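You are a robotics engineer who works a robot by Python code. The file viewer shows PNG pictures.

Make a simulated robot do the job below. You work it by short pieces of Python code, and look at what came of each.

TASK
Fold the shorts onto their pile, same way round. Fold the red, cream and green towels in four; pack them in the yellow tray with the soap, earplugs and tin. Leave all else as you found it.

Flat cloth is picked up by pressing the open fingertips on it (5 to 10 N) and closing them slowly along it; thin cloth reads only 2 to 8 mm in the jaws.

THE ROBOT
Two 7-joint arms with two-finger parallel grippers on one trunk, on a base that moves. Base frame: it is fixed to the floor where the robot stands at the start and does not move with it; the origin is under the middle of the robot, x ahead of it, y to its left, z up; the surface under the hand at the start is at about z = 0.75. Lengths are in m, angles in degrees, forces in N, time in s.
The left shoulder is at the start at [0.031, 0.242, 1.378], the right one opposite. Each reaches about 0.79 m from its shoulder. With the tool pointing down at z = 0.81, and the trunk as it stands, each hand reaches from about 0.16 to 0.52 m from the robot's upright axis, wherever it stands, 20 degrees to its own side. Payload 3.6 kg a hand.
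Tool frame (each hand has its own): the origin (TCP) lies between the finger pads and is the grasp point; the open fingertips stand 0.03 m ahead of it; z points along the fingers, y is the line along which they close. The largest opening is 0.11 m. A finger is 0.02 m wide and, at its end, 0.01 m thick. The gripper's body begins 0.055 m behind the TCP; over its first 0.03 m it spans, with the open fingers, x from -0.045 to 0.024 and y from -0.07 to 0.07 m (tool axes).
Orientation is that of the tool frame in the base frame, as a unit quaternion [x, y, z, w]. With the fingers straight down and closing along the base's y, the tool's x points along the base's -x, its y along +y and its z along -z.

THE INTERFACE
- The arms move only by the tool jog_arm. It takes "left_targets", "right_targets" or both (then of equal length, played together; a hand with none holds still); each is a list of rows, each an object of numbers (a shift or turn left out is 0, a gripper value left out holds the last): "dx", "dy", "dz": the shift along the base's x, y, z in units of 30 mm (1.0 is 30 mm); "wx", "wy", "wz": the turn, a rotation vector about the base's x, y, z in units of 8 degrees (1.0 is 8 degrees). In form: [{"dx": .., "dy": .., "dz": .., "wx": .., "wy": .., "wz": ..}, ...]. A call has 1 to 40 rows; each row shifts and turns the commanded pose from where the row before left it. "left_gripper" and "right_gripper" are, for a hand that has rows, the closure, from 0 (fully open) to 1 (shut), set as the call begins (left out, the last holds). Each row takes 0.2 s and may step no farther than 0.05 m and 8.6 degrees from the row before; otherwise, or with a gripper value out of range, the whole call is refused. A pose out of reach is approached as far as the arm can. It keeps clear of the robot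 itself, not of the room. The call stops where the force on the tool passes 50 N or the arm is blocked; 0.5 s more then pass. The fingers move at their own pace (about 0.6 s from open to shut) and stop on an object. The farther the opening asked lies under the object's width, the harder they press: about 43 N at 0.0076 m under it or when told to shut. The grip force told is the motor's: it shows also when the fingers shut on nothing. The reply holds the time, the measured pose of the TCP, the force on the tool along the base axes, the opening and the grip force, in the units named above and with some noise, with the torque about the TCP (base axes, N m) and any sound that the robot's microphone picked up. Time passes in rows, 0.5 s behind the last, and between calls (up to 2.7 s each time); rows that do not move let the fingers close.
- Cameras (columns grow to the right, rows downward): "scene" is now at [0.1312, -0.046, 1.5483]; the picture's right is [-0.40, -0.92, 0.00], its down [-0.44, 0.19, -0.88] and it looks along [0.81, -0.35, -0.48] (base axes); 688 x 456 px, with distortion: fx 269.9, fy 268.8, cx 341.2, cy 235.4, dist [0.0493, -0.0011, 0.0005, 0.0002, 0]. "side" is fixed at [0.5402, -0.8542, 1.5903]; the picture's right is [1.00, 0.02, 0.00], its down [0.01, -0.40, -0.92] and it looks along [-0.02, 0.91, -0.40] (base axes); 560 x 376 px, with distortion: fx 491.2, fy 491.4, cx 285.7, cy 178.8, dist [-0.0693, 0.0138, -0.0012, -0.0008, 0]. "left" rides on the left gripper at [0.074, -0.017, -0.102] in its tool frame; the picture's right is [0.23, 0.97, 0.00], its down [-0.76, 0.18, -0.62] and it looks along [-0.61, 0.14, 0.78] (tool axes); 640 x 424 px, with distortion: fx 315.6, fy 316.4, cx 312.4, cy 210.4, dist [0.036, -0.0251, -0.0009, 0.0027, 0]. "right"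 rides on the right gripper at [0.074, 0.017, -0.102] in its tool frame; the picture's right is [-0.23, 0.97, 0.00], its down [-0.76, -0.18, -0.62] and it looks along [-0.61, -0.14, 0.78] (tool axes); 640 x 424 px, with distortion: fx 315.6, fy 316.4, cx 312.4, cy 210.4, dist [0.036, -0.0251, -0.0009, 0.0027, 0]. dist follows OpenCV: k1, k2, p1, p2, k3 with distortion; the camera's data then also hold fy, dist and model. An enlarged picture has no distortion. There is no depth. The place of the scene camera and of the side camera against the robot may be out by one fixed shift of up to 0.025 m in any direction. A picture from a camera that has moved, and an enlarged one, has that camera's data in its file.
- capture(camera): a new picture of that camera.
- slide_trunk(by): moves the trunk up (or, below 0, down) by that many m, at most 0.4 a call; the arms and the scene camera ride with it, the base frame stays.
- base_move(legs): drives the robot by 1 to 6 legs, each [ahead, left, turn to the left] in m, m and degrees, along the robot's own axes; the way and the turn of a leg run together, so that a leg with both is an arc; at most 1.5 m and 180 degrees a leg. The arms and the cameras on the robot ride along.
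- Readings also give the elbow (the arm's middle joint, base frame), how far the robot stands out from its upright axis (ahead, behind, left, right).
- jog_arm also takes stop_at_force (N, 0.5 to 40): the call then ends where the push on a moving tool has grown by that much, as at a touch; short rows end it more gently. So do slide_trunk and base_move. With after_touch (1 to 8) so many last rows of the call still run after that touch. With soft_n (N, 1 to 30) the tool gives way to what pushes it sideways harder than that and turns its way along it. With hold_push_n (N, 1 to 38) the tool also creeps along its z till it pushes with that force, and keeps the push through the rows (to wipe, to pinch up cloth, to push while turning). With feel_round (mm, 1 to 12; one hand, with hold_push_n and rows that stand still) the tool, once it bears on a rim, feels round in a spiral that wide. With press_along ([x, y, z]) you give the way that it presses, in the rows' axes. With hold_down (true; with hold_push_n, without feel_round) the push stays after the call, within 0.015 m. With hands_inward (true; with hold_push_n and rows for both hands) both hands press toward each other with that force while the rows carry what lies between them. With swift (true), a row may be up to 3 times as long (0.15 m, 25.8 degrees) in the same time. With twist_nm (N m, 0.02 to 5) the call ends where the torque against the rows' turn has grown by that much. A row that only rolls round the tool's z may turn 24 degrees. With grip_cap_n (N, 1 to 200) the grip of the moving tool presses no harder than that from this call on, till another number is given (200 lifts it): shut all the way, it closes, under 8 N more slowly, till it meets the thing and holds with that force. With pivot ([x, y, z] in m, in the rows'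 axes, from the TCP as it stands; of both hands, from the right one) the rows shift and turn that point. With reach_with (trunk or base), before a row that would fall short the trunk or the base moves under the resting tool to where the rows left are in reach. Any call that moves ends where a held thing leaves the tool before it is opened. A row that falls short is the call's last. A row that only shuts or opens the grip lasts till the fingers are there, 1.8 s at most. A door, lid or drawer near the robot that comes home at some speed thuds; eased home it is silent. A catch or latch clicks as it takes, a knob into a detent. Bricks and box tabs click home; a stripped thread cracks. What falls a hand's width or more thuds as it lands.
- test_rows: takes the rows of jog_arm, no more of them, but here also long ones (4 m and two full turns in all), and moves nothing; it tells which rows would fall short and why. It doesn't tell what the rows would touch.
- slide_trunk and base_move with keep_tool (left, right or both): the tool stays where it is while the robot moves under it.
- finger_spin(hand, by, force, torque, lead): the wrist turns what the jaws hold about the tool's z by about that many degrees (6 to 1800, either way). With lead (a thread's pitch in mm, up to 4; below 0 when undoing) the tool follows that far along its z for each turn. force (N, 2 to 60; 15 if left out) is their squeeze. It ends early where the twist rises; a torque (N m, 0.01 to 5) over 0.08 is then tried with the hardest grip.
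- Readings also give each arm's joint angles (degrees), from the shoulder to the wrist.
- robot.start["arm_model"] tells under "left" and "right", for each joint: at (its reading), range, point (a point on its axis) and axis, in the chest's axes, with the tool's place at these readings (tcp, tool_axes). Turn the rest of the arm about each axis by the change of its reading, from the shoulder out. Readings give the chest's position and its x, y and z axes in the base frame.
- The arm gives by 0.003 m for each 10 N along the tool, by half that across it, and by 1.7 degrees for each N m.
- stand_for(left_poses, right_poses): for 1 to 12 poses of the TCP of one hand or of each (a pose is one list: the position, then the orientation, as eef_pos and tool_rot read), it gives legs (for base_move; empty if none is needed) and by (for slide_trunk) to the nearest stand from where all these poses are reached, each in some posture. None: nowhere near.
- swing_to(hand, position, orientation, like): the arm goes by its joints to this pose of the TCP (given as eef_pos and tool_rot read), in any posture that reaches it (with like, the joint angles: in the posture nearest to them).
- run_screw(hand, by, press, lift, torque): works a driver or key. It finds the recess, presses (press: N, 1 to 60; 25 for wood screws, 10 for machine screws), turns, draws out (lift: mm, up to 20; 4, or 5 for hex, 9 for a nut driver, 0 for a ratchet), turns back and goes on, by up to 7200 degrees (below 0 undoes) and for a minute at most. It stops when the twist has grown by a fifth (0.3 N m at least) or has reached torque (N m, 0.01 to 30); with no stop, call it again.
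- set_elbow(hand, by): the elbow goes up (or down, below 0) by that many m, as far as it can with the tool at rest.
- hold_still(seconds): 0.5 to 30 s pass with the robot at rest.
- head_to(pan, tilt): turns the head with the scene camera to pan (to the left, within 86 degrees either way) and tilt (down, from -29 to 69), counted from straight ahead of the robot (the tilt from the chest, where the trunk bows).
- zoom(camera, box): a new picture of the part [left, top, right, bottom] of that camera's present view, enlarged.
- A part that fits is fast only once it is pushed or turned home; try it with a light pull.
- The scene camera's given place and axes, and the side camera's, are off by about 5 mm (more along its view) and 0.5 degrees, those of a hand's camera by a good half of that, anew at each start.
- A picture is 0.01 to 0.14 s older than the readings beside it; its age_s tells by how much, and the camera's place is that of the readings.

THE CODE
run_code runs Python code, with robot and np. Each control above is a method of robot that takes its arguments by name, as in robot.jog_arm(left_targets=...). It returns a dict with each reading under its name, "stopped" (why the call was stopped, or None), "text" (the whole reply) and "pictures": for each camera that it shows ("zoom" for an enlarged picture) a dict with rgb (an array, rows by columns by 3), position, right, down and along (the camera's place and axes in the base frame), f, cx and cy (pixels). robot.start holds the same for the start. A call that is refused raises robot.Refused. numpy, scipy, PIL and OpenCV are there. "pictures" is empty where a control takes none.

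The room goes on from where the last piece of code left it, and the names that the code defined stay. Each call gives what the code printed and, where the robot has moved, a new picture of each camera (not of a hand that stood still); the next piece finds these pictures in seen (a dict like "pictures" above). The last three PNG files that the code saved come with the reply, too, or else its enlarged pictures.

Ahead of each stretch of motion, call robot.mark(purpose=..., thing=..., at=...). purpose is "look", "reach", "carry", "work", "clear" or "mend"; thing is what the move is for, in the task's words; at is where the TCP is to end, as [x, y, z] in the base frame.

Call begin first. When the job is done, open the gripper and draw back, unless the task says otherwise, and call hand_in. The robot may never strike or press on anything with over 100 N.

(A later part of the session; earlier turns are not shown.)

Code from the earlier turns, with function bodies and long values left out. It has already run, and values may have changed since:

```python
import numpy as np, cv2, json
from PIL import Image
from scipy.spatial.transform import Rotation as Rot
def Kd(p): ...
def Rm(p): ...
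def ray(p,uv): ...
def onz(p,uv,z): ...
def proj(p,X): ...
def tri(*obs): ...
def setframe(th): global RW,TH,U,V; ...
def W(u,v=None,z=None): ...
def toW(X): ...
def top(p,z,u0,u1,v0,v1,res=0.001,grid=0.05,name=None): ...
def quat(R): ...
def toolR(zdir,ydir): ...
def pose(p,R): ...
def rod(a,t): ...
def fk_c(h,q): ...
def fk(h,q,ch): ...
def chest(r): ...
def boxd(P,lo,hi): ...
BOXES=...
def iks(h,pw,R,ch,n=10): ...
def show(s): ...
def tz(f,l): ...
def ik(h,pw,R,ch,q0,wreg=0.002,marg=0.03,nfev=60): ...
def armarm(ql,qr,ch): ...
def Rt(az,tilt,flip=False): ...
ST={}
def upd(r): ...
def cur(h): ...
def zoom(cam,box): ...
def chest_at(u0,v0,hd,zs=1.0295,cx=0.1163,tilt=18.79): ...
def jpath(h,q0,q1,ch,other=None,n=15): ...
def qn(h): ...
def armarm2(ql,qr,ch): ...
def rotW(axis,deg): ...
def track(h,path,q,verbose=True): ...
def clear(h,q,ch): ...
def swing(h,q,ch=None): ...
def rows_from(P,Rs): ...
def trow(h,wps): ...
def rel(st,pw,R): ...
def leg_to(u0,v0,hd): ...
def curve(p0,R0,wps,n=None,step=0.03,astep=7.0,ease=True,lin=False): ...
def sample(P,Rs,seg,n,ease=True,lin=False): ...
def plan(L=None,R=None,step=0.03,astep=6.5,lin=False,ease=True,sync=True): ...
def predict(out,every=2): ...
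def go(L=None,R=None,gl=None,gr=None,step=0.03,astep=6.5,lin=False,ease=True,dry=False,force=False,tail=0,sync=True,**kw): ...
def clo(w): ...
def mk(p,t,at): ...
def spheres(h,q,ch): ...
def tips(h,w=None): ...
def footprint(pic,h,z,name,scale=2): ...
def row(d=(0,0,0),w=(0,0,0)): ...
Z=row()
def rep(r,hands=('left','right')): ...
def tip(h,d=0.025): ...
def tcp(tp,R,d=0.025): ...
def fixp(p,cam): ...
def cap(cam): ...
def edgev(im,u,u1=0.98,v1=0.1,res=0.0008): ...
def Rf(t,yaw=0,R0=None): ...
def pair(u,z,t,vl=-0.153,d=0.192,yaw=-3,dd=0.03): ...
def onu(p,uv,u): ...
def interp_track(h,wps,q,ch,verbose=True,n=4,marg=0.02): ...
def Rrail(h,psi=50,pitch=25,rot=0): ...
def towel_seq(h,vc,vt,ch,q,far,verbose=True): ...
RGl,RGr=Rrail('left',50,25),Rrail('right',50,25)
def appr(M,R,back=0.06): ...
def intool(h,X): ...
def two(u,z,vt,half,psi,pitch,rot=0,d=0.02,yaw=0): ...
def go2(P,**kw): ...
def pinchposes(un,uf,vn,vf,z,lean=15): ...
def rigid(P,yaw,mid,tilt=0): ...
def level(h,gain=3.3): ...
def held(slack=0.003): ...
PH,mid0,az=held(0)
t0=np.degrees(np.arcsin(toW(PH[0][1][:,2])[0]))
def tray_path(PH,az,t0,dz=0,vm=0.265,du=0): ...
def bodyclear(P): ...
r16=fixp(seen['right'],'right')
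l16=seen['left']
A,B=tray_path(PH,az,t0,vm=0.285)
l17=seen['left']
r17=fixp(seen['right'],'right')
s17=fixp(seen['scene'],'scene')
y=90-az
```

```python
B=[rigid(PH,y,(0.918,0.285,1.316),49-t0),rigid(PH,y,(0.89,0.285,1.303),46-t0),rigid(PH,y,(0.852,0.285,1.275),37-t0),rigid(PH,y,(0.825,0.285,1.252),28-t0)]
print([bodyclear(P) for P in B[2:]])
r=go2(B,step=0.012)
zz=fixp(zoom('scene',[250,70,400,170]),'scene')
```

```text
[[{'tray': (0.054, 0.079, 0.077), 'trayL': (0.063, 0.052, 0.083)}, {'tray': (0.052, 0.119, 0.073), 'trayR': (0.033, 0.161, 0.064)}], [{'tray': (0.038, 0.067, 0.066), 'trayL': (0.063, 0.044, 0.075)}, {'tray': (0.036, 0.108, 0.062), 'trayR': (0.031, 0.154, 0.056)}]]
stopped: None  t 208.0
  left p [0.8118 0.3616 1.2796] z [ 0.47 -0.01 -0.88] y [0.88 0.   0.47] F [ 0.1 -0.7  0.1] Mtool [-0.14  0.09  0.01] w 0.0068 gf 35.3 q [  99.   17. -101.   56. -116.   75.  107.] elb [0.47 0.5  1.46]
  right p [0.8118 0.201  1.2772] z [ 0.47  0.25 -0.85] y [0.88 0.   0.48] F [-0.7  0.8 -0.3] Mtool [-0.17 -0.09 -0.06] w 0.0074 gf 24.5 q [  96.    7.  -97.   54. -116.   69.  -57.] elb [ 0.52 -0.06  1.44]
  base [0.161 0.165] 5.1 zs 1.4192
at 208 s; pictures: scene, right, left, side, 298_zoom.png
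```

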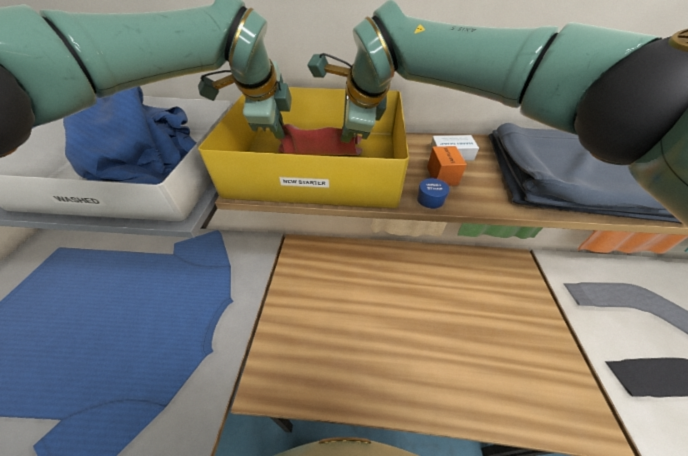

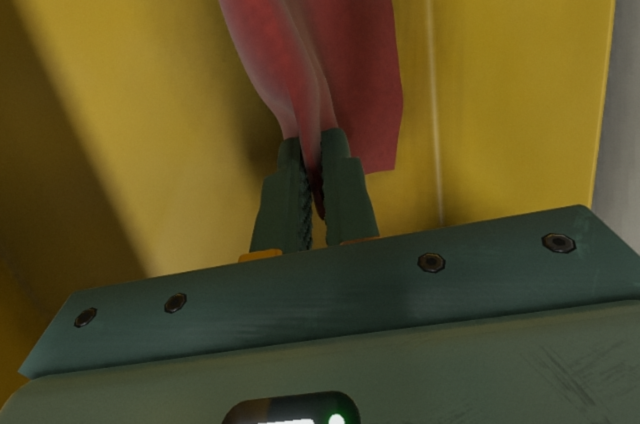

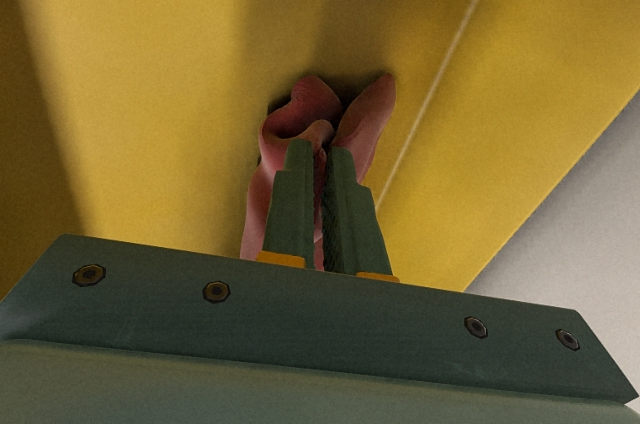

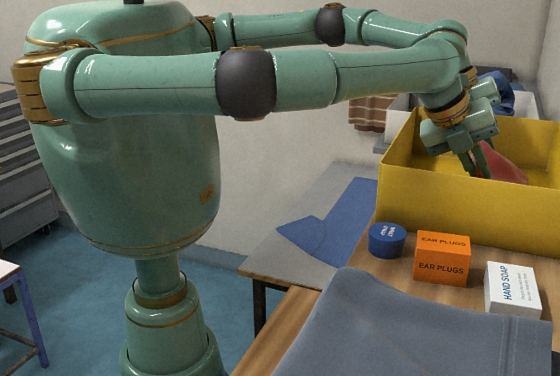

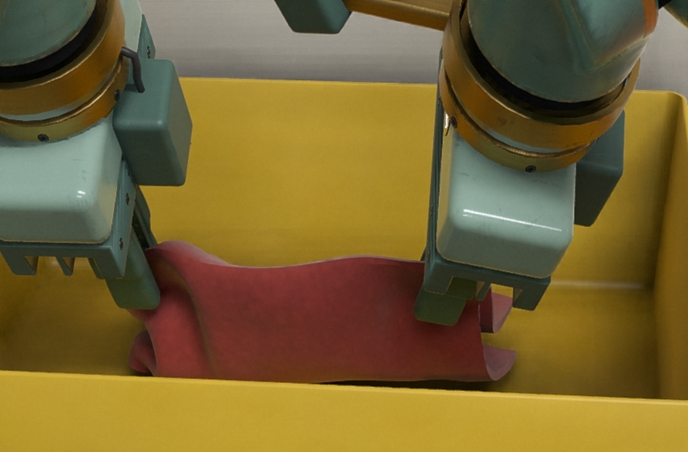

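```python
l18=seen['left'];r18=fixp(seen['right'],'right')
print('bottom end L',toW(onz(l18,(310,74),1.205)),'top end L',toW(onz(l18,(390,73),1.215)),'top end R',toW(onz(r18,(396,168),1.207)),toW(onz(zz,(515,352),1.203)))
for u,z,t in[(0.80,1.24,20),(0.80,1.24,26),(0.805,1.235,28),(0.79,1.245,20),(0.795,1.25,26)]:
    P=rigid(PH,y,(u,0.285,z),t-t0);print(u,z,t,bodyclear(P)[1]['tray'],bodyclear(P)[0]['trayL']);go2([P],dry=True)
```

```text
bottom end L [0.8433 0.3847 1.205 ] top end L [0.8906 0.392  1.215 ] top end R [0.9059 0.1673 1.207 ] [0.8629 0.1796 1.203 ]
0.8 1.24 20 (0.023, 0.102, 0.056) (0.063, 0.043, 0.073)
2 rows; every row is in reach
({'l_tray': 0.019, 'r_tray': 0.017, 'r_trayR': 0.034, 'arms': 0.034}, {'left': array([ 100.,   16., -103.,   55., -112.,   83.,  101.]), 'right': array([  96.,    7.,  -96.,   54., -111.,   75.,  -61.])})
0.8 1.24 26 (0.012, 0.088, 0.042) (0.063, 0.035, 0.069)
1 rows; every row is in reach
({'l_tray': 0.007, 'l_trayL': 0.032, 'l_gshelf': 0.036, 'r_tray': 0.007, 'r_trayR': 0.032, 'arms': 0.034}, {'left': array([ 100.,   20., -103.,   65., -117.,   76.,  111.]), 'right': array([  96.,   10.,  -97.,   63., -117.,   70.,  -52.])})
0.805 1.235 28 (0.01, 0.082, 0.036) (0.063, 0.027, 0.064)
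1 rows; every row is in reach
({'l_tray': 0.007, 'l_trayL': 0.024, 'l_gshelf': 0.029, 'r_tray': 0.008, 'r_trayR': 0.031, 'arms': 0.034}, {'left': array([  99.,   20., -103.,   65., -119.,   74.,  113.]), 'right': array([  95.,   11.,  -98.,   63., -119.,   68.,  -50.])})
0.79 1.245 20 (0.015, 0.1, 0.054) (0.063, 0.048, 0.077)
2 rows; every row is in reach
({'l_tray': 0.013, 'r_tray': 0.01, 'r_trayR': 0.034, 'arms': 0.034}, {'left': array([ 101.,   18., -103.,   59., -113.,   83.,  104.]), 'right': array([  97.,    9.,  -96.,   58., -112.,   76.,  -58.])})
0.795 1.25 26 (0.012, 0.093, 0.048) (0.063, 0.045, 0.076)
2 rows; every row is in reach
({'l_tray': 0.008, 'r_tray': 0.006, 'r_trayR': 0.034, 'arms': 0.034}, {'left': array([ 101.,   21., -103.,   66., -117.,   78.,  111.]), 'right': array([  97.,   11.,  -97.,   64., -117.,   71.,  -51.])})
at 208 s; pictures: scene, side
```

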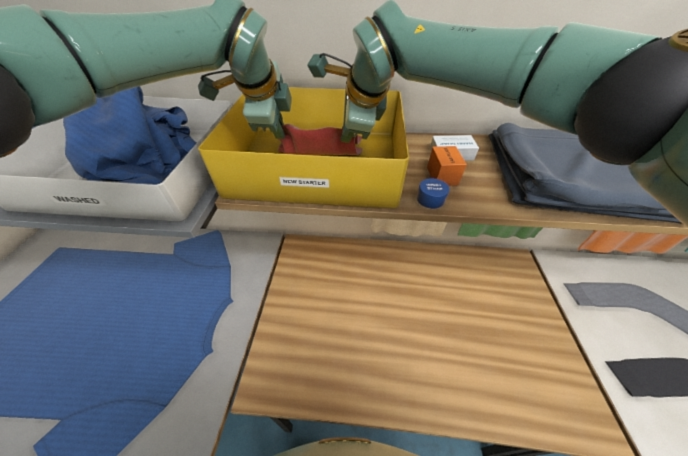

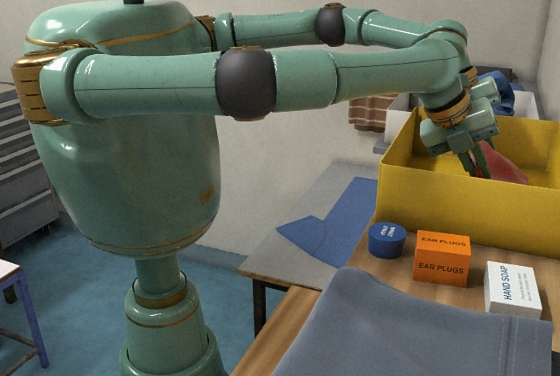

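```python
P1=rigid(PH,y,(0.80,0.285,1.255),23-t0);P2=rigid(PH,y,(0.778,0.285,1.25),15-t0);print(bodyclear(P1)[1],bodyclear(P2)[1])
r=go2([P1,P2],step=0.012)
```

```text
{'tray': (0.024, 0.107, 0.061), 'trayR': (0.034, 0.159, 0.063)} {'tray': (0.013, 0.107, 0.063), 'trayR': (0.038, 0.159, 0.065)}
stopped: None  t 209.4
  left p [0.7706 0.3607 1.2791] z [ 0.26  0.01 -0.97] y [ 0.97 -0.    0.26] F [ 0.4 -0.2  0.1] Mtool [-0.1   0.01  0.  ] w 0.0065 gf 34.4 q [ 102.   16. -104.   56. -110.   89.   98.] elb [0.46 0.49 1.47]
  right p [0.7702 0.2022 1.2785] z [ 0.26  0.26 -0.93] y [0.96 0.   0.27] F [-0.7  0.4 -0.5] Mtool [-0.21 -0.   -0.06] w 0.0074 gf 24.8 q [  98.    7.  -96.   55. -108.   81.  -62.] elb [ 0.52 -0.06  1.45]
  base [0.161 0.165] 5.1 zs 1.4192
at 209 s; pictures: scene, right, left, side
```

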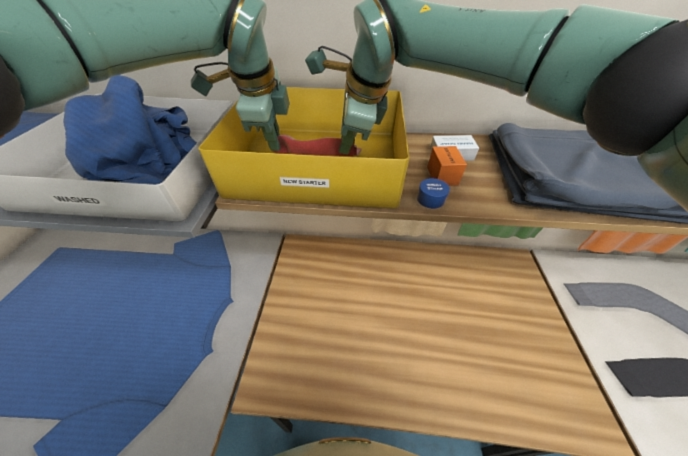

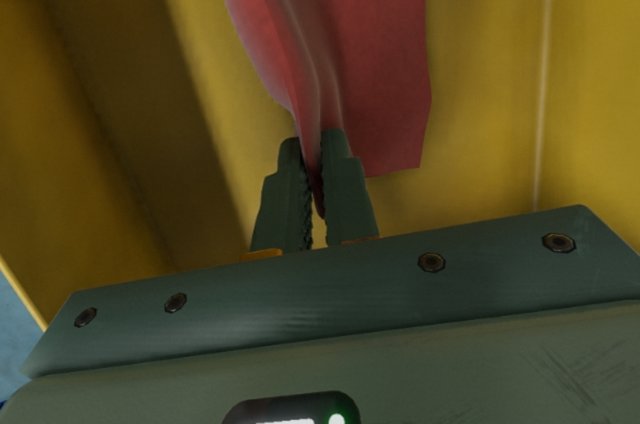

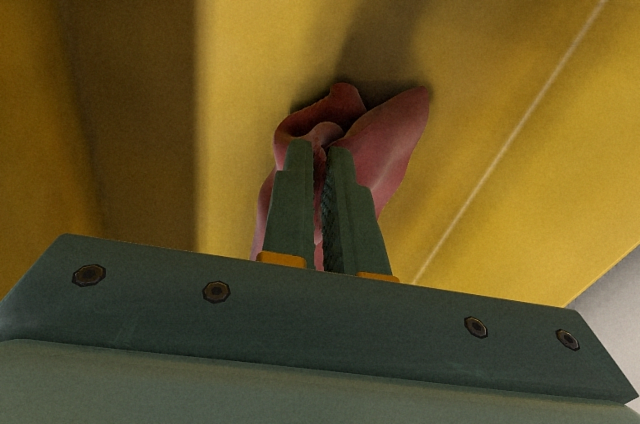

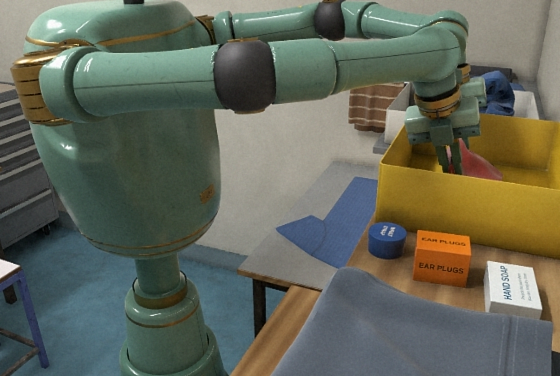

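```python
l18=seen['left'];r18=fixp(seen['right'],'right')
print('bottom end L',toW(onz(l18,(345,83),1.205)),'top end L',toW(onz(l18,(428,87),1.212)),'top end R',toW(onz(r18,(420,167),1.207)))
P1=rigid(PH,y,(0.784,0.285,1.232),16-t0);P2=rigid(PH,y,(0.802,0.285,1.22),25-t0);print(bodyclear(P1),bodyclear(P2))
r=go2([P1,P2],step=0.01)
```

```text
bottom end L [0.8035 0.3846 1.205 ] top end L [0.8515 0.3913 1.212 ] top end R [0.8544 0.171  1.207 ]
[{'tray': (0.015, 0.054, 0.054), 'trayL': (0.063, 0.039, 0.07)}, {'tray': (0.012, 0.094, 0.049), 'trayR': (0.033, 0.148, 0.05)}] [{'tray': (0.008, 0.035, 0.034), 'trayL': (0.063, 0.016, 0.056)}, {'tray': (0.007, 0.076, 0.03), 'trayR': (0.024, 0.139, 0.034)}]
stopped: None  t 211.2
  left p [0.7875 0.3613 1.2478] z [ 0.41  0.   -0.91] y [ 0.91 -0.01  0.41] F [-0.7 -0.4  2.5] Mtool [0.16 0.05 0.01] w 0.0065 gf 35.1 q [  98.   19. -103.   62. -117.   76.  110.] elb [0.46 0.51 1.45]
  right p [0.7879 0.2005 1.2465] z [ 0.42  0.26 -0.87] y [0.9  0.   0.43] F [-0.8  0.6  1. ] Mtool [ 0.04 -0.01 -0.  ] w 0.0074 gf 25.0 q [  94.   10.  -98.   61. -116.   69.  -52.] elb [ 0.52 -0.07  1.43]
  base [0.161 0.165] 5.1 zs 1.4193
at 211 s; pictures: scene, right, left, side
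```

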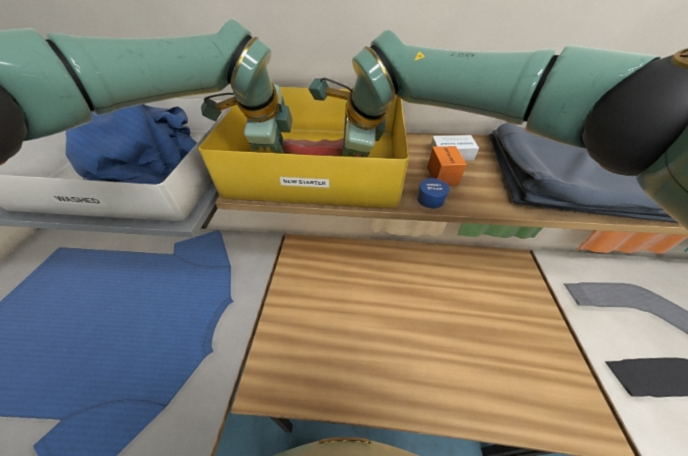

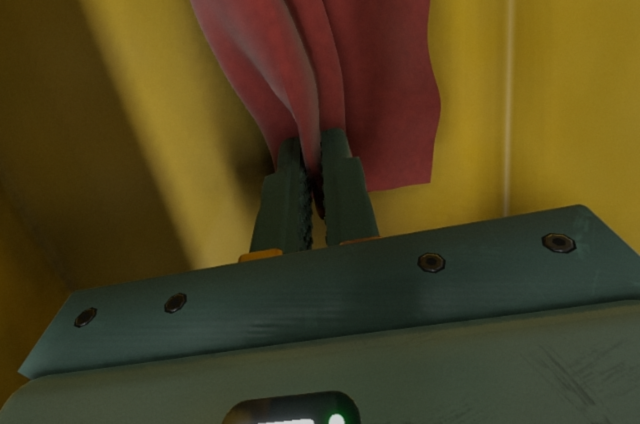

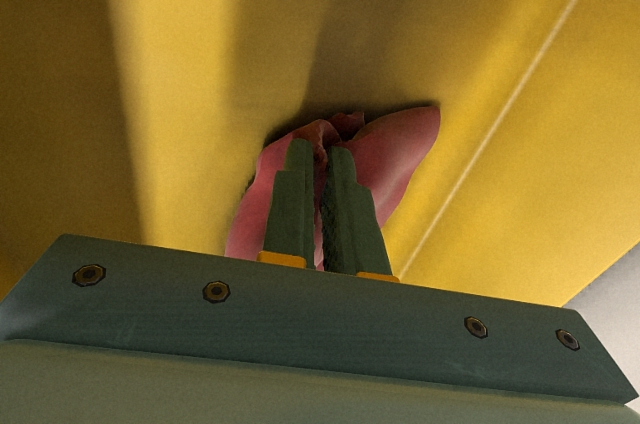

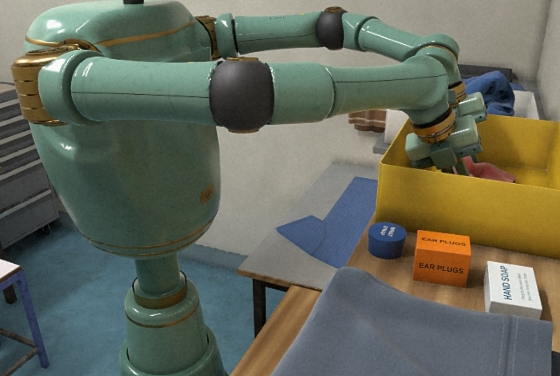

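```python
mk("mend","red towel",(0.8,0.36,1.248))
B=[rigid(PH,y,(0.815,0.285,1.27),28-t0),rigid(PH,y,(0.87,0.285,1.32),44-t0),rigid(PH,y,(0.93,0.285,1.312),56-t0)]
r=go2(B,step=0.018)
l19=cap('left');Image.fromarray(l19['rgb']).save('a.png')
B=[rigid(PH,y,(0.915,0.285,1.288),55-t0),rigid(PH,y,(0.893,0.285,1.255),52-t0),rigid(PH,y,(0.872,0.285,1.228),46-t0),rigid(PH,y,(0.845,0.285,1.222),38-t0),rigid(PH,y,(0.82,0.285,1.222),29-t0)]
for P in B: print(bodyclear(P))
```

```text
stopped: None  t 214.1
  left p [0.9057 0.3609 1.3273] z [ 0.83 -0.   -0.56] y [0.56 0.   0.83] F [ 0.2 -0.6 -1.2] Mtool [ 0.09  0.07 -0.  ] w 0.0065 gf 34.4 q [  95.   10.  -98.   42. -129.   47.  120.] elb [0.48 0.46 1.44]
  right p [0.9064 0.2007 1.3264] z [ 0.81  0.26 -0.52] y [0.54 0.01 0.84] F [-1.6  0.7 -0.1] Mtool [ 0.05 -0.1   0.01] w 0.0071 gf 24.3 q [  94.    1.  -97.   38. -130.   44.  -49.] elb [ 0.52 -0.02  1.43]
  base [0.161 0.165] 5.1 zs 1.4199
[{'tray': (0.079, 0.093, 0.075), 'trayL': (0.063, 0.028, 0.066)}, {'tray': (0.078, 0.122, 0.072), 'trayR': (0.023, 0.15, 0.046)}]
[{'tray': (0.058, 0.066, 0.045), 'trayL': (0.063, 0.002, 0.05)}, {'tray': (0.056, 0.093, 0.043), 'trayR': (0.023, 0.137, 0.027)}]
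[{'tray': (0.041, 0.05, 0.031), 'trayL': (0.063, -0.012, 0.043)}, {'tray': (0.04, 0.077, 0.029), 'trayR': (0.023, 0.131, 0.019)}]
[{'tray': (0.022, 0.04, 0.032), 'trayL': (0.063, -0.003, 0.047)}, {'tray': (0.021, 0.074, 0.03), 'trayR': (0.023, 0.134, 0.024)}]
[{'tray': (0.018, 0.04, 0.037), 'trayL': (0.063, 0.012, 0.055)}, {'tray': (0.015, 0.08, 0.034), 'trayR': (0.023, 0.139, 0.032)}]
at 214 s; pictures: scene, right, left, side, a.png
```

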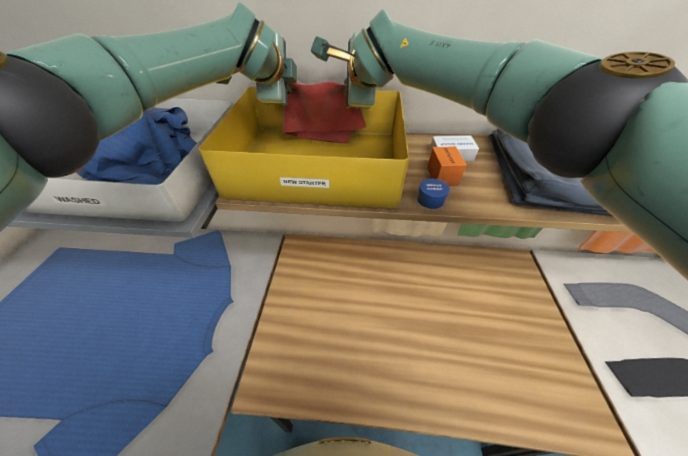

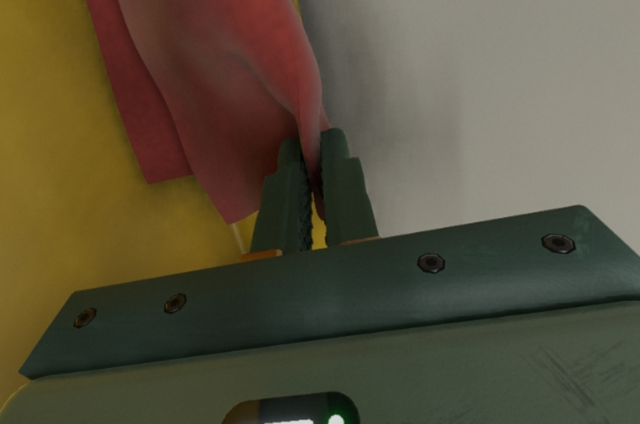

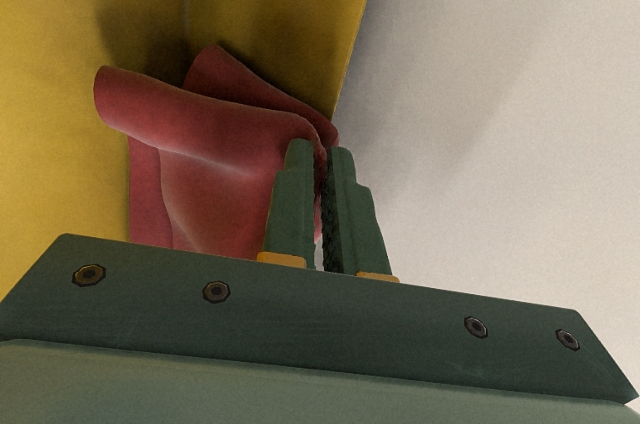

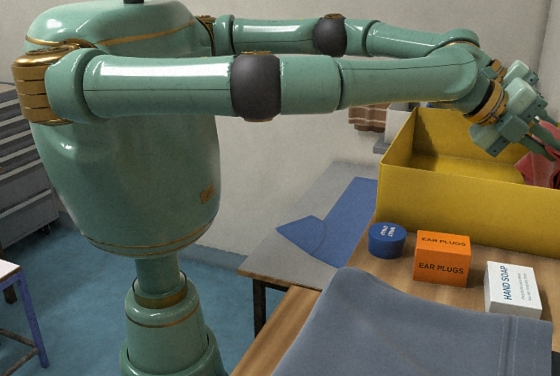

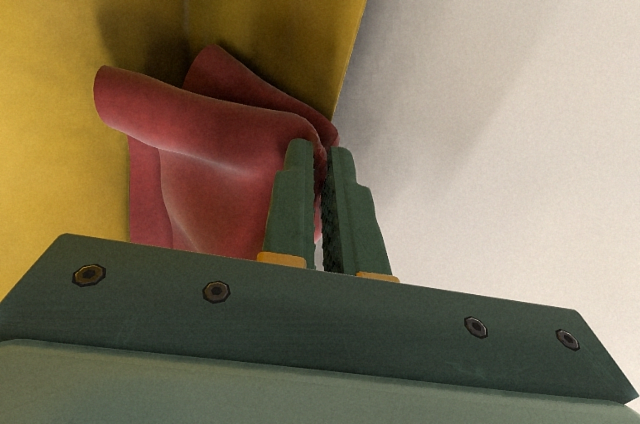

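```python
B=[rigid(PH,y,(0.905,0.28,1.297),51-t0),rigid(PH,y,(0.878,0.278,1.265),43-t0),rigid(PH,y,(0.855,0.278,1.237),35-t0),rigid(PH,y,(0.833,0.278,1.225),30-t0),rigid(PH,y,(0.81,0.278,1.224),25-t0)]
for P in B[1:]: print(bodyclear(P))
r=go2(B,step=0.012)
l18=cap('left');r18=cap('right')
```

```text
[{'tray': (0.055, 0.077, 0.07), 'trayL': (0.07, 0.031, 0.073)}, {'tray': (0.053, 0.113, 0.069), 'trayR': (0.019, 0.144, 0.043)}]
[{'tray': (0.04, 0.062, 0.057), 'trayL': (0.07, 0.018, 0.064)}, {'tray': (0.038, 0.1, 0.055), 'trayR': (0.016, 0.136, 0.032)}]
[{'tray': (0.027, 0.05, 0.046), 'trayL': (0.07, 0.015, 0.061)}, {'tray': (0.025, 0.089, 0.043), 'trayR': (0.016, 0.133, 0.028)}]
[{'tray': (0.017, 0.044, 0.042), 'trayL': (0.07, 0.021, 0.065)}, {'tray': (0.016, 0.085, 0.039), 'trayR': (0.018, 0.135, 0.032)}]
stopped: None  t 217.6
  left p [0.7982 0.3543 1.2521] z [ 0.43  0.   -0.9 ] y [0.9  0.   0.43] F [ 0.  -0.1  0.4] Mtool [-0.16  0.   -0.01] w 0.0062 gf 33.6 q [  97.   17. -102.   59. -117.   75.  109.] elb [0.47 0.5  1.45]
  right p [0.7981 0.1948 1.2505] z [ 0.42  0.25 -0.87] y [ 0.9  -0.    0.43] F [-0.8  0.5 -0.1] Mtool [-0.18 -0.04 -0.04] w 0.0068 gf 22.8 q [  93.    9.  -96.   58. -117.   71.  -56.] elb [ 0.52 -0.07  1.43]
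  base [0.161 0.165] 5.1 zs 1.4205
at 218 s; pictures: scene, right, left, side
```

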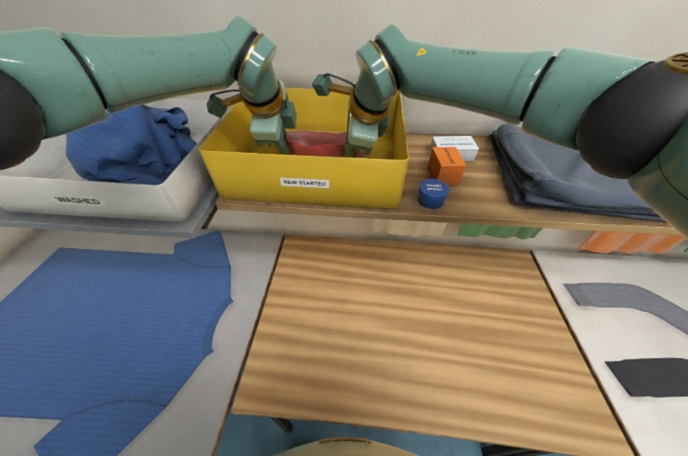

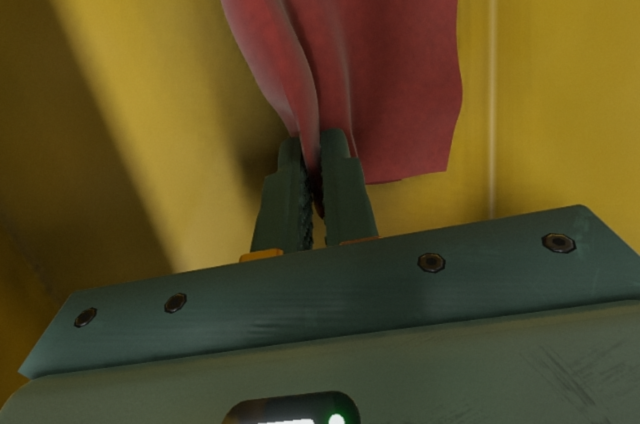

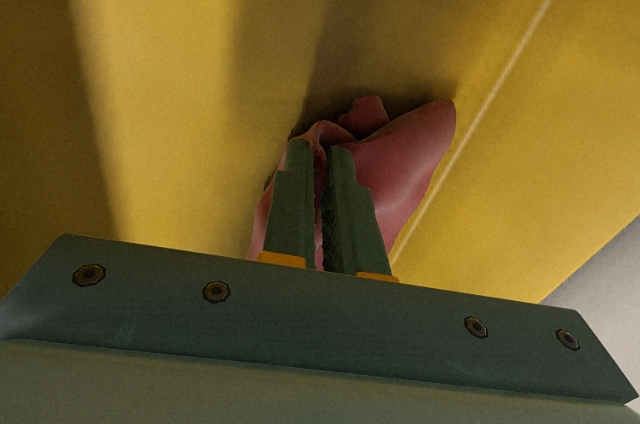

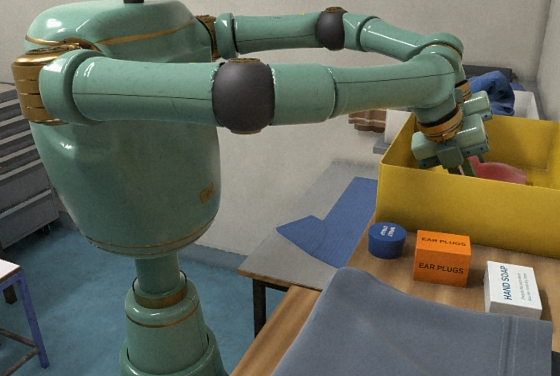

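```python
print('bottom end L',toW(onz(l18,(378,97),1.203)),'top end L',toW(onz(l18,(453,100),1.212)),'top end R',toW(onz(r18,(447,171),1.207)),toW(onz(r18,(400,180),1.2)))
mk("clear","red towel",(0.72,0.36,1.42))
r=rep(robot.jog_arm(left_targets=[Z]*2,right_targets=[Z]*2,left_gripper=clo(0.04),right_gripper=clo(0.04)),hands=())
B=[rigid(PH,y,(0.795,0.278,1.235),17-t0),rigid(PH,y,(0.768,0.278,1.255),12-t0),rigid(PH,y,(0.755,0.278,1.31),14-t0),rigid(PH,y,(0.745,0.278,1.37),18-t0)]
for P in B: print(bodyclear(P))
r=go2(B,step=0.016)
```

```text
bottom end L [0.8551 0.3778 1.203 ] top end L [0.9016 0.3825 1.212 ] top end R [0.9046 0.1593 1.207 ] [0.8735 0.162  1.2   ]
stopped: None  t 218.5
    left_mean force : [0.01, -0.42, -0.1]
    right_mean force : [-0.44, 0.7, 0.03]
  base [0.161 0.165] 5.1 zs 1.4205
[{'tray': (0.024, 0.061, 0.061), 'trayL': (0.07, 0.041, 0.077)}, {'tray': (0.022, 0.102, 0.056), 'trayR': (0.026, 0.144, 0.047)}]
[{'tray': (0.024, 0.074, 0.073), 'trayL': (0.074, 0.066, 0.094)}, {'tray': (0.01, 0.111, 0.068), 'trayR': (0.032, 0.157, 0.068)}]
[{'tray': (0.076, 0.121, 0.118), 'trayL': (0.103, 0.119, 0.138)}, {'tray': (0.06, 0.153, 0.112), 'trayR': (0.068, 0.196, 0.117)}]
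[{'tray': (0.13, 0.175, 0.171), 'trayL': (0.147, 0.175, 0.189)}, {'tray': (0.115, 0.205, 0.165), 'trayR': (0.119, 0.243, 0.171)}]
stopped: None  t 221.6
  left p [0.7356 0.3547 1.3986] z [ 0.31 -0.   -0.95] y [ 0.95 -0.    0.31] F [ 0.1 -0.4 -0.2] Mtool [ 0.01  0.05 -0.  ] w 0.0403 gf 0.1 q [ 115.   20. -103.   66. -109.   98.   99.] elb [0.44 0.51 1.54]
  right p [0.7359 0.1941 1.398 ] z [ 0.31  0.26 -0.91] y [0.95 0.   0.32] F [-0.6  0.3 -0.6] Mtool [-0.09 -0.   -0.03] w 0.04 gf 0.0 q [ 110.   12.  -93.   65. -108.   91.  -60.] elb [ 0.51 -0.09  1.52]
  base [0.161 0.165] 5.1 zs 1.4205
at 222 s; pictures: scene, right, left, side
```

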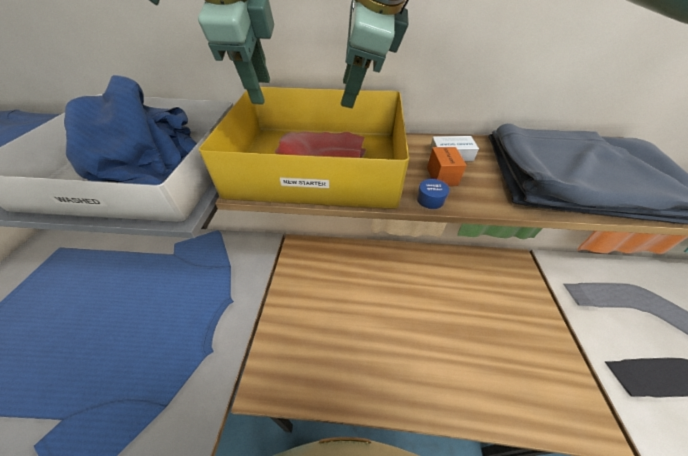

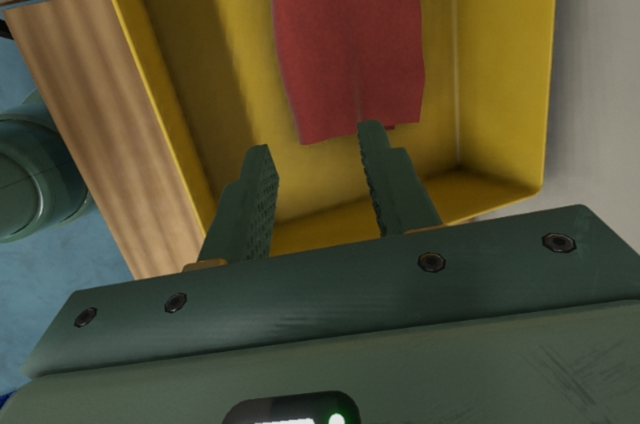

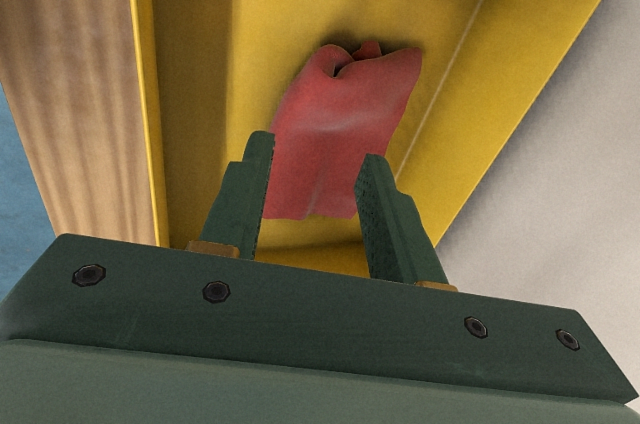

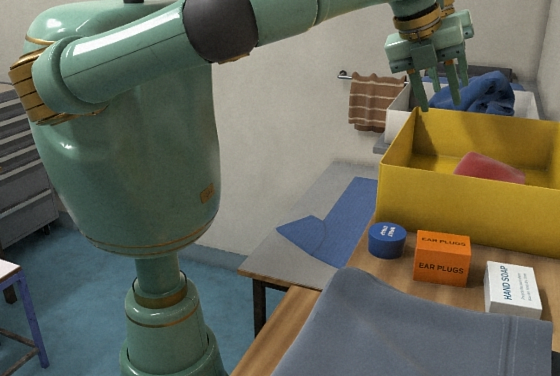

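```python
a=zoom('left',[230,20,530,218]);b=zoom('right',[230,0,490,172]);top(fixp(seen['right'],'right'),1.212,0.7,0.97,0.08,0.42,res=0.0005,name='c.png');top(seen['left'],1.212,0.7,0.97,0.08,0.46,res=0.0005,name='b.png');Image.fromarray(a['rgb']).save('a.png')
```

```text
at 222 s; pictures: c.png, b.png, a.png
```

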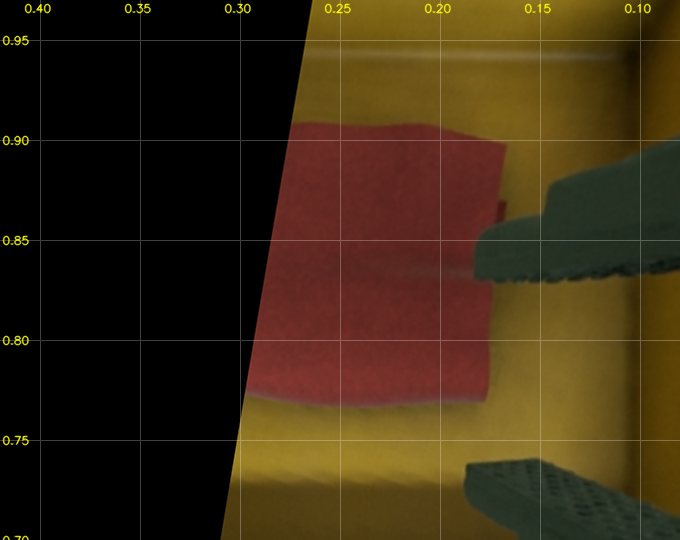

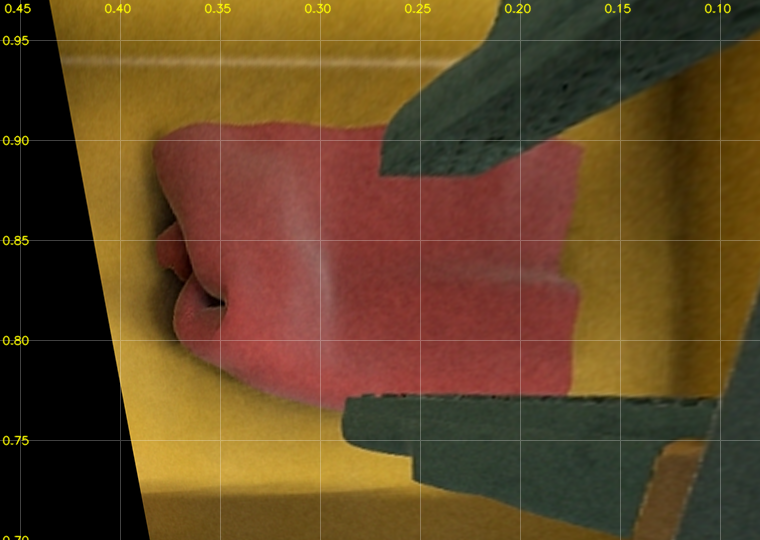

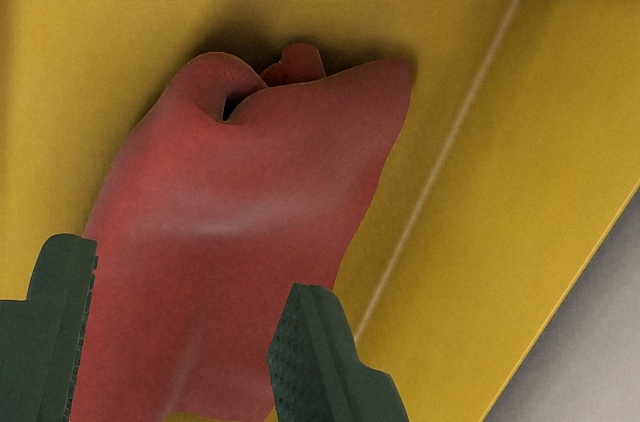

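```python
import inspect
print(BOXES)
S=cap('scene');Sd=cap('side');Lc=cap('left');Rc=cap('right')
Image.fromarray(S['rgb']).resize((1376,912),Image.LANCZOS).save('a.png')
Image.fromarray(Sd['rgb']).resize((1120,752),Image.LANCZOS).save('b.png')
Image.fromarray(np.vstack([Lc['rgb'],Rc['rgb']])).save('c.png')
```

```text
{'table': ((0.375, -1.6, 0.66), (1.0, 0.46, 0.75)), 'ltable': ((0.19, 0.46, 0.66), (1, 1.5, 0.752)), 'shelf': ((0.648, -0.45, 1.155), (1, 0.9, 1.193)), 'wall': ((0.97, -2, 0), (1.5, 2, 2.5)), 'tray': ((0.668, 0.095, 1.19), (0.678, 0.455, 1.3)), 'rail': ((0.89, -1.5, 1.07), (1, 0.43, 1.095)), 'trayR': ((0.66, 0.095, 1.19), (0.95, 0.105, 1.3)), 'trayL': ((0.66, 0.448, 1.19), (0.95, 0.458, 1.3)), 'gshelf': ((0.58, 0.47, 1.14), (1, 1.4, 1.3)), 'bracketL': ((0.93, 0.41, 0.98), (1, 0.52, 1.17)), 'bracketR': ((0.93, -0.47, 0.98), (1, -0.4, 1.17))}
at 222 s; pictures: a.png, b.png, c.png
```

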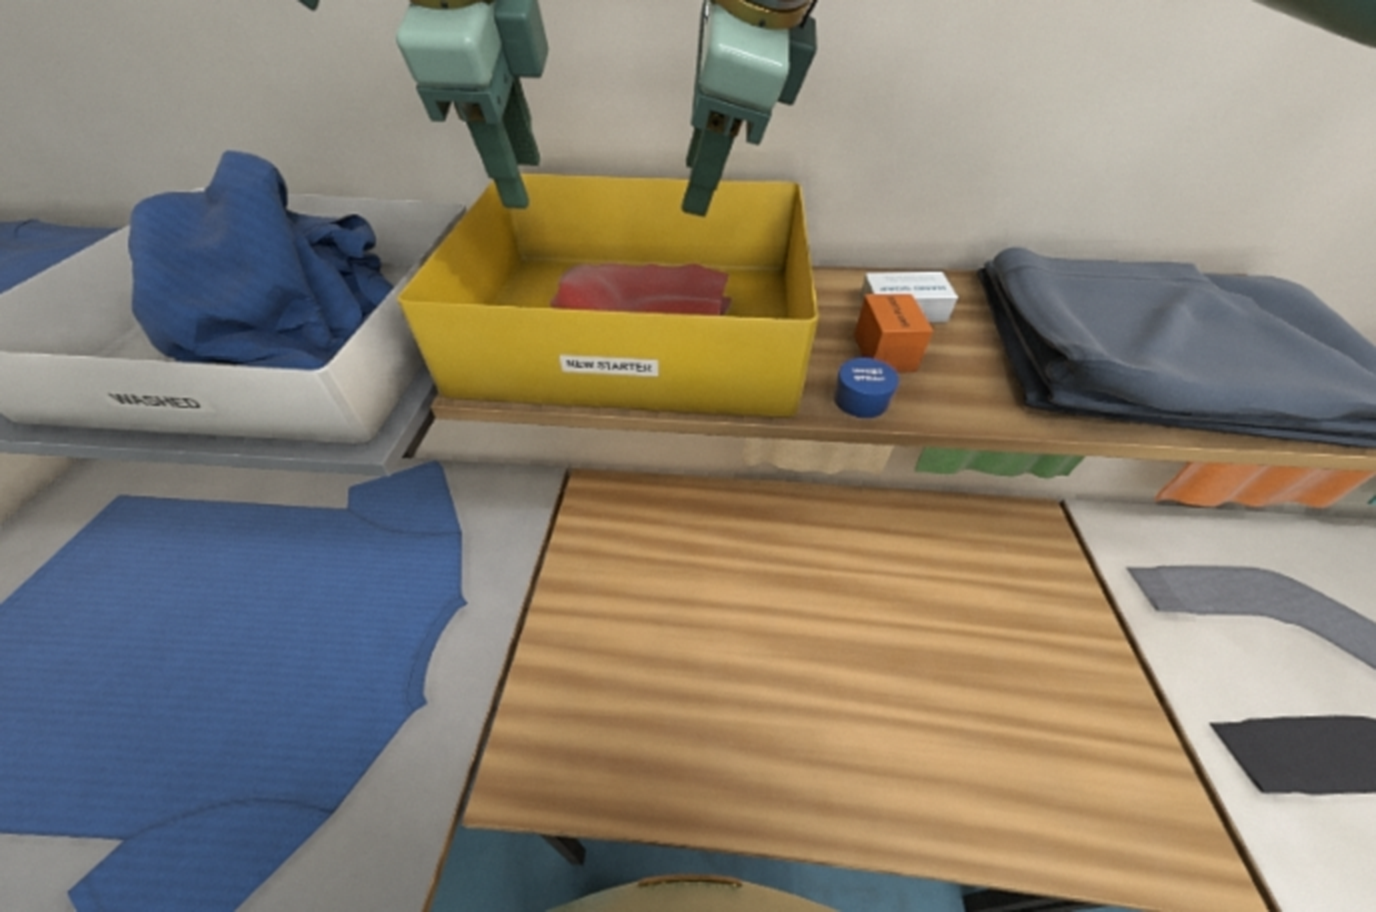

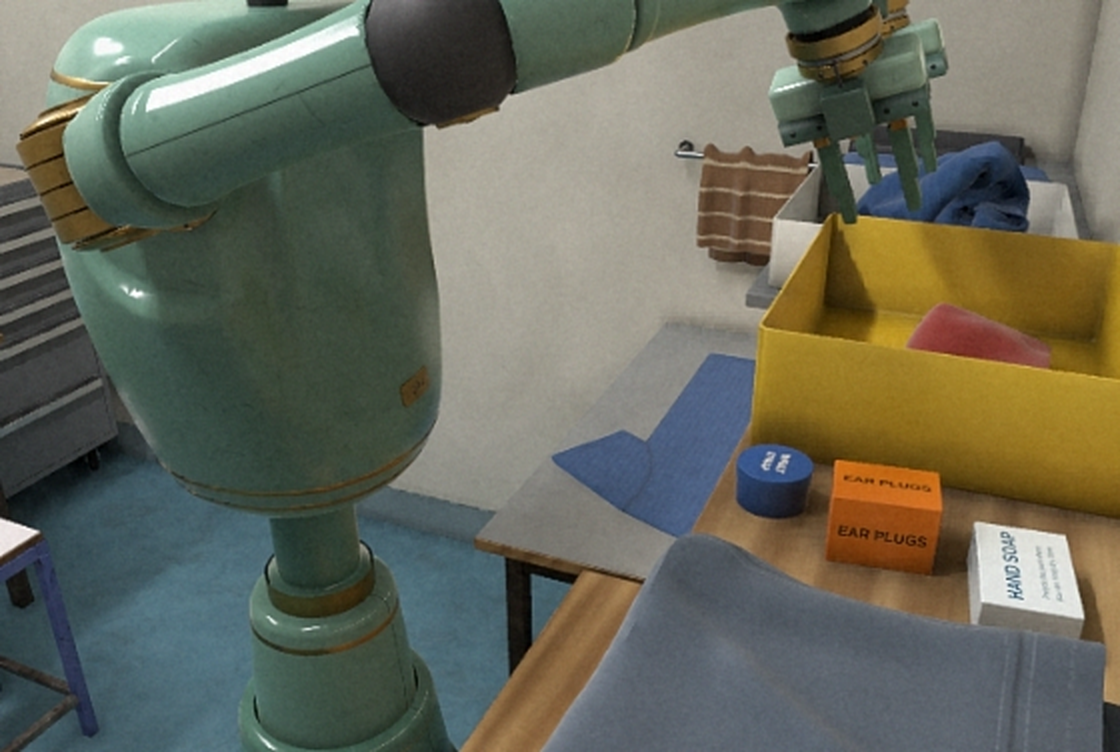

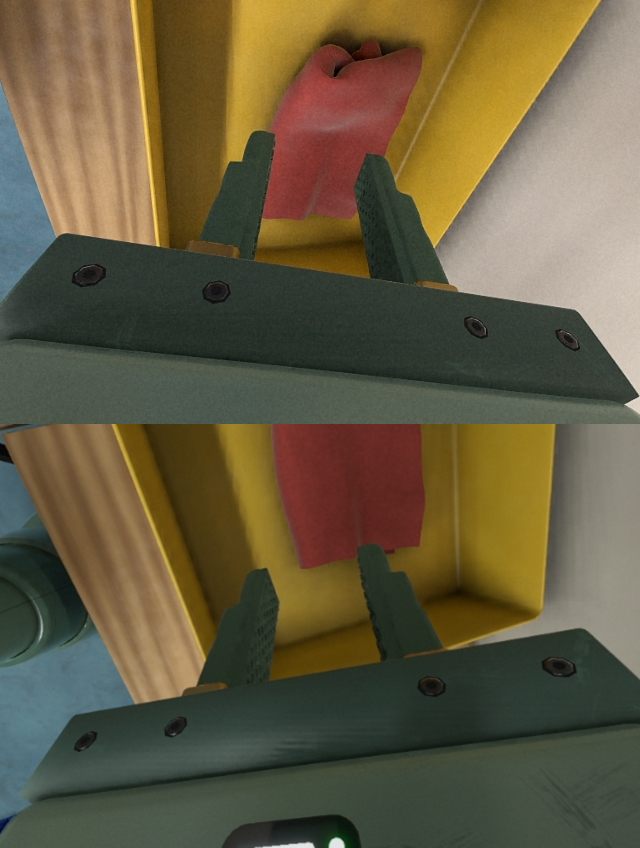

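```python
mk('reach','cream towel',(0.82,0.17,0.92))
lg=leg_to(0.08,0.01,0);print(lg)
r=rep(robot.base_move(legs=[lg]))
x,y,hd=ST['robot x, y, heading'];v0=toW([x,y,0])[1]
go(L=[((0.60,v0+0.21,1.385),Rf(16)),((0.52,v0+0.22,1.345),Rf(15))],R=[((0.60,v0-0.09,1.385),Rf(16)),((0.52,v0-0.22,1.345),Rf(15))],dry=True)
print(RGl.round(2),RGr.round(2),Rf(15).round(2))
for h,RG in(('left',RGl),('right',RGr)):
    print(h,np.degrees(Rot.from_matrix(RG@Rf(15).T).magnitude()),toW(RG[:,0]).round(2),toW(RG[:,1]).round(2),toW(RG[:,2]).round(2))
```

```text
[-0.08791825313230346, -0.15158758825876087, -5.1]
stopped: None  t 224.0
  left p [0.6663 0.1463 1.3982] z [ 0.31 -0.03 -0.95] y [ 0.95 -0.09  0.31] F [-0.2 -0.1 -0.1] Mtool [-0.04  0.02 -0.  ] w 0.0403 gf 0.0 q [ 115.   20. -103.   66. -109.   98.   99.] elb [0.38 0.33 1.54]
  right p [ 0.6524 -0.0136  1.3978] z [ 0.34  0.23 -0.91] y [ 0.94 -0.08  0.33] F [-0.3  0.8 -0.6] Mtool [-0.07 -0.06 -0.04] w 0.04 gf 0.1 q [ 110.   12.  -93.   66. -108.   90.  -60.] elb [ 0.4  -0.27  1.52]
  base [0.076 0.011] -0.1 zs 1.4206
11 rows; every row is in reach
({}, {'left': array([ 119.,   49., -104.,  113., -115.,  100.,  121.]), 'right': array([ 119.,   49., -105.,  112., -114.,   99.,  -59.])})
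[[ 0.14 -0.95  0.3 ]
 [-0.4  -0.33 -0.86]
 [ 0.91  0.   -0.42]] [[ 0.37  0.48  0.79]
 [ 0.2  -0.87  0.44]
 [ 0.91 -0.   -0.42]] [[ 0.36  0.9   0.24]
 [ 0.93 -0.35 -0.09]
 [-0.    0.26 -0.97]]
left 138.79392294025178 [ 0.27 -0.32  0.91] [-0.77 -0.64  0.  ] [ 0.58 -0.69 -0.42]
right 71.85990940058369 [0.27 0.32 0.91] [ 0.77 -0.64 -0.  ] [ 0.58  0.69 -0.42]
at 224 s; pictures: scene, right, left, side
```

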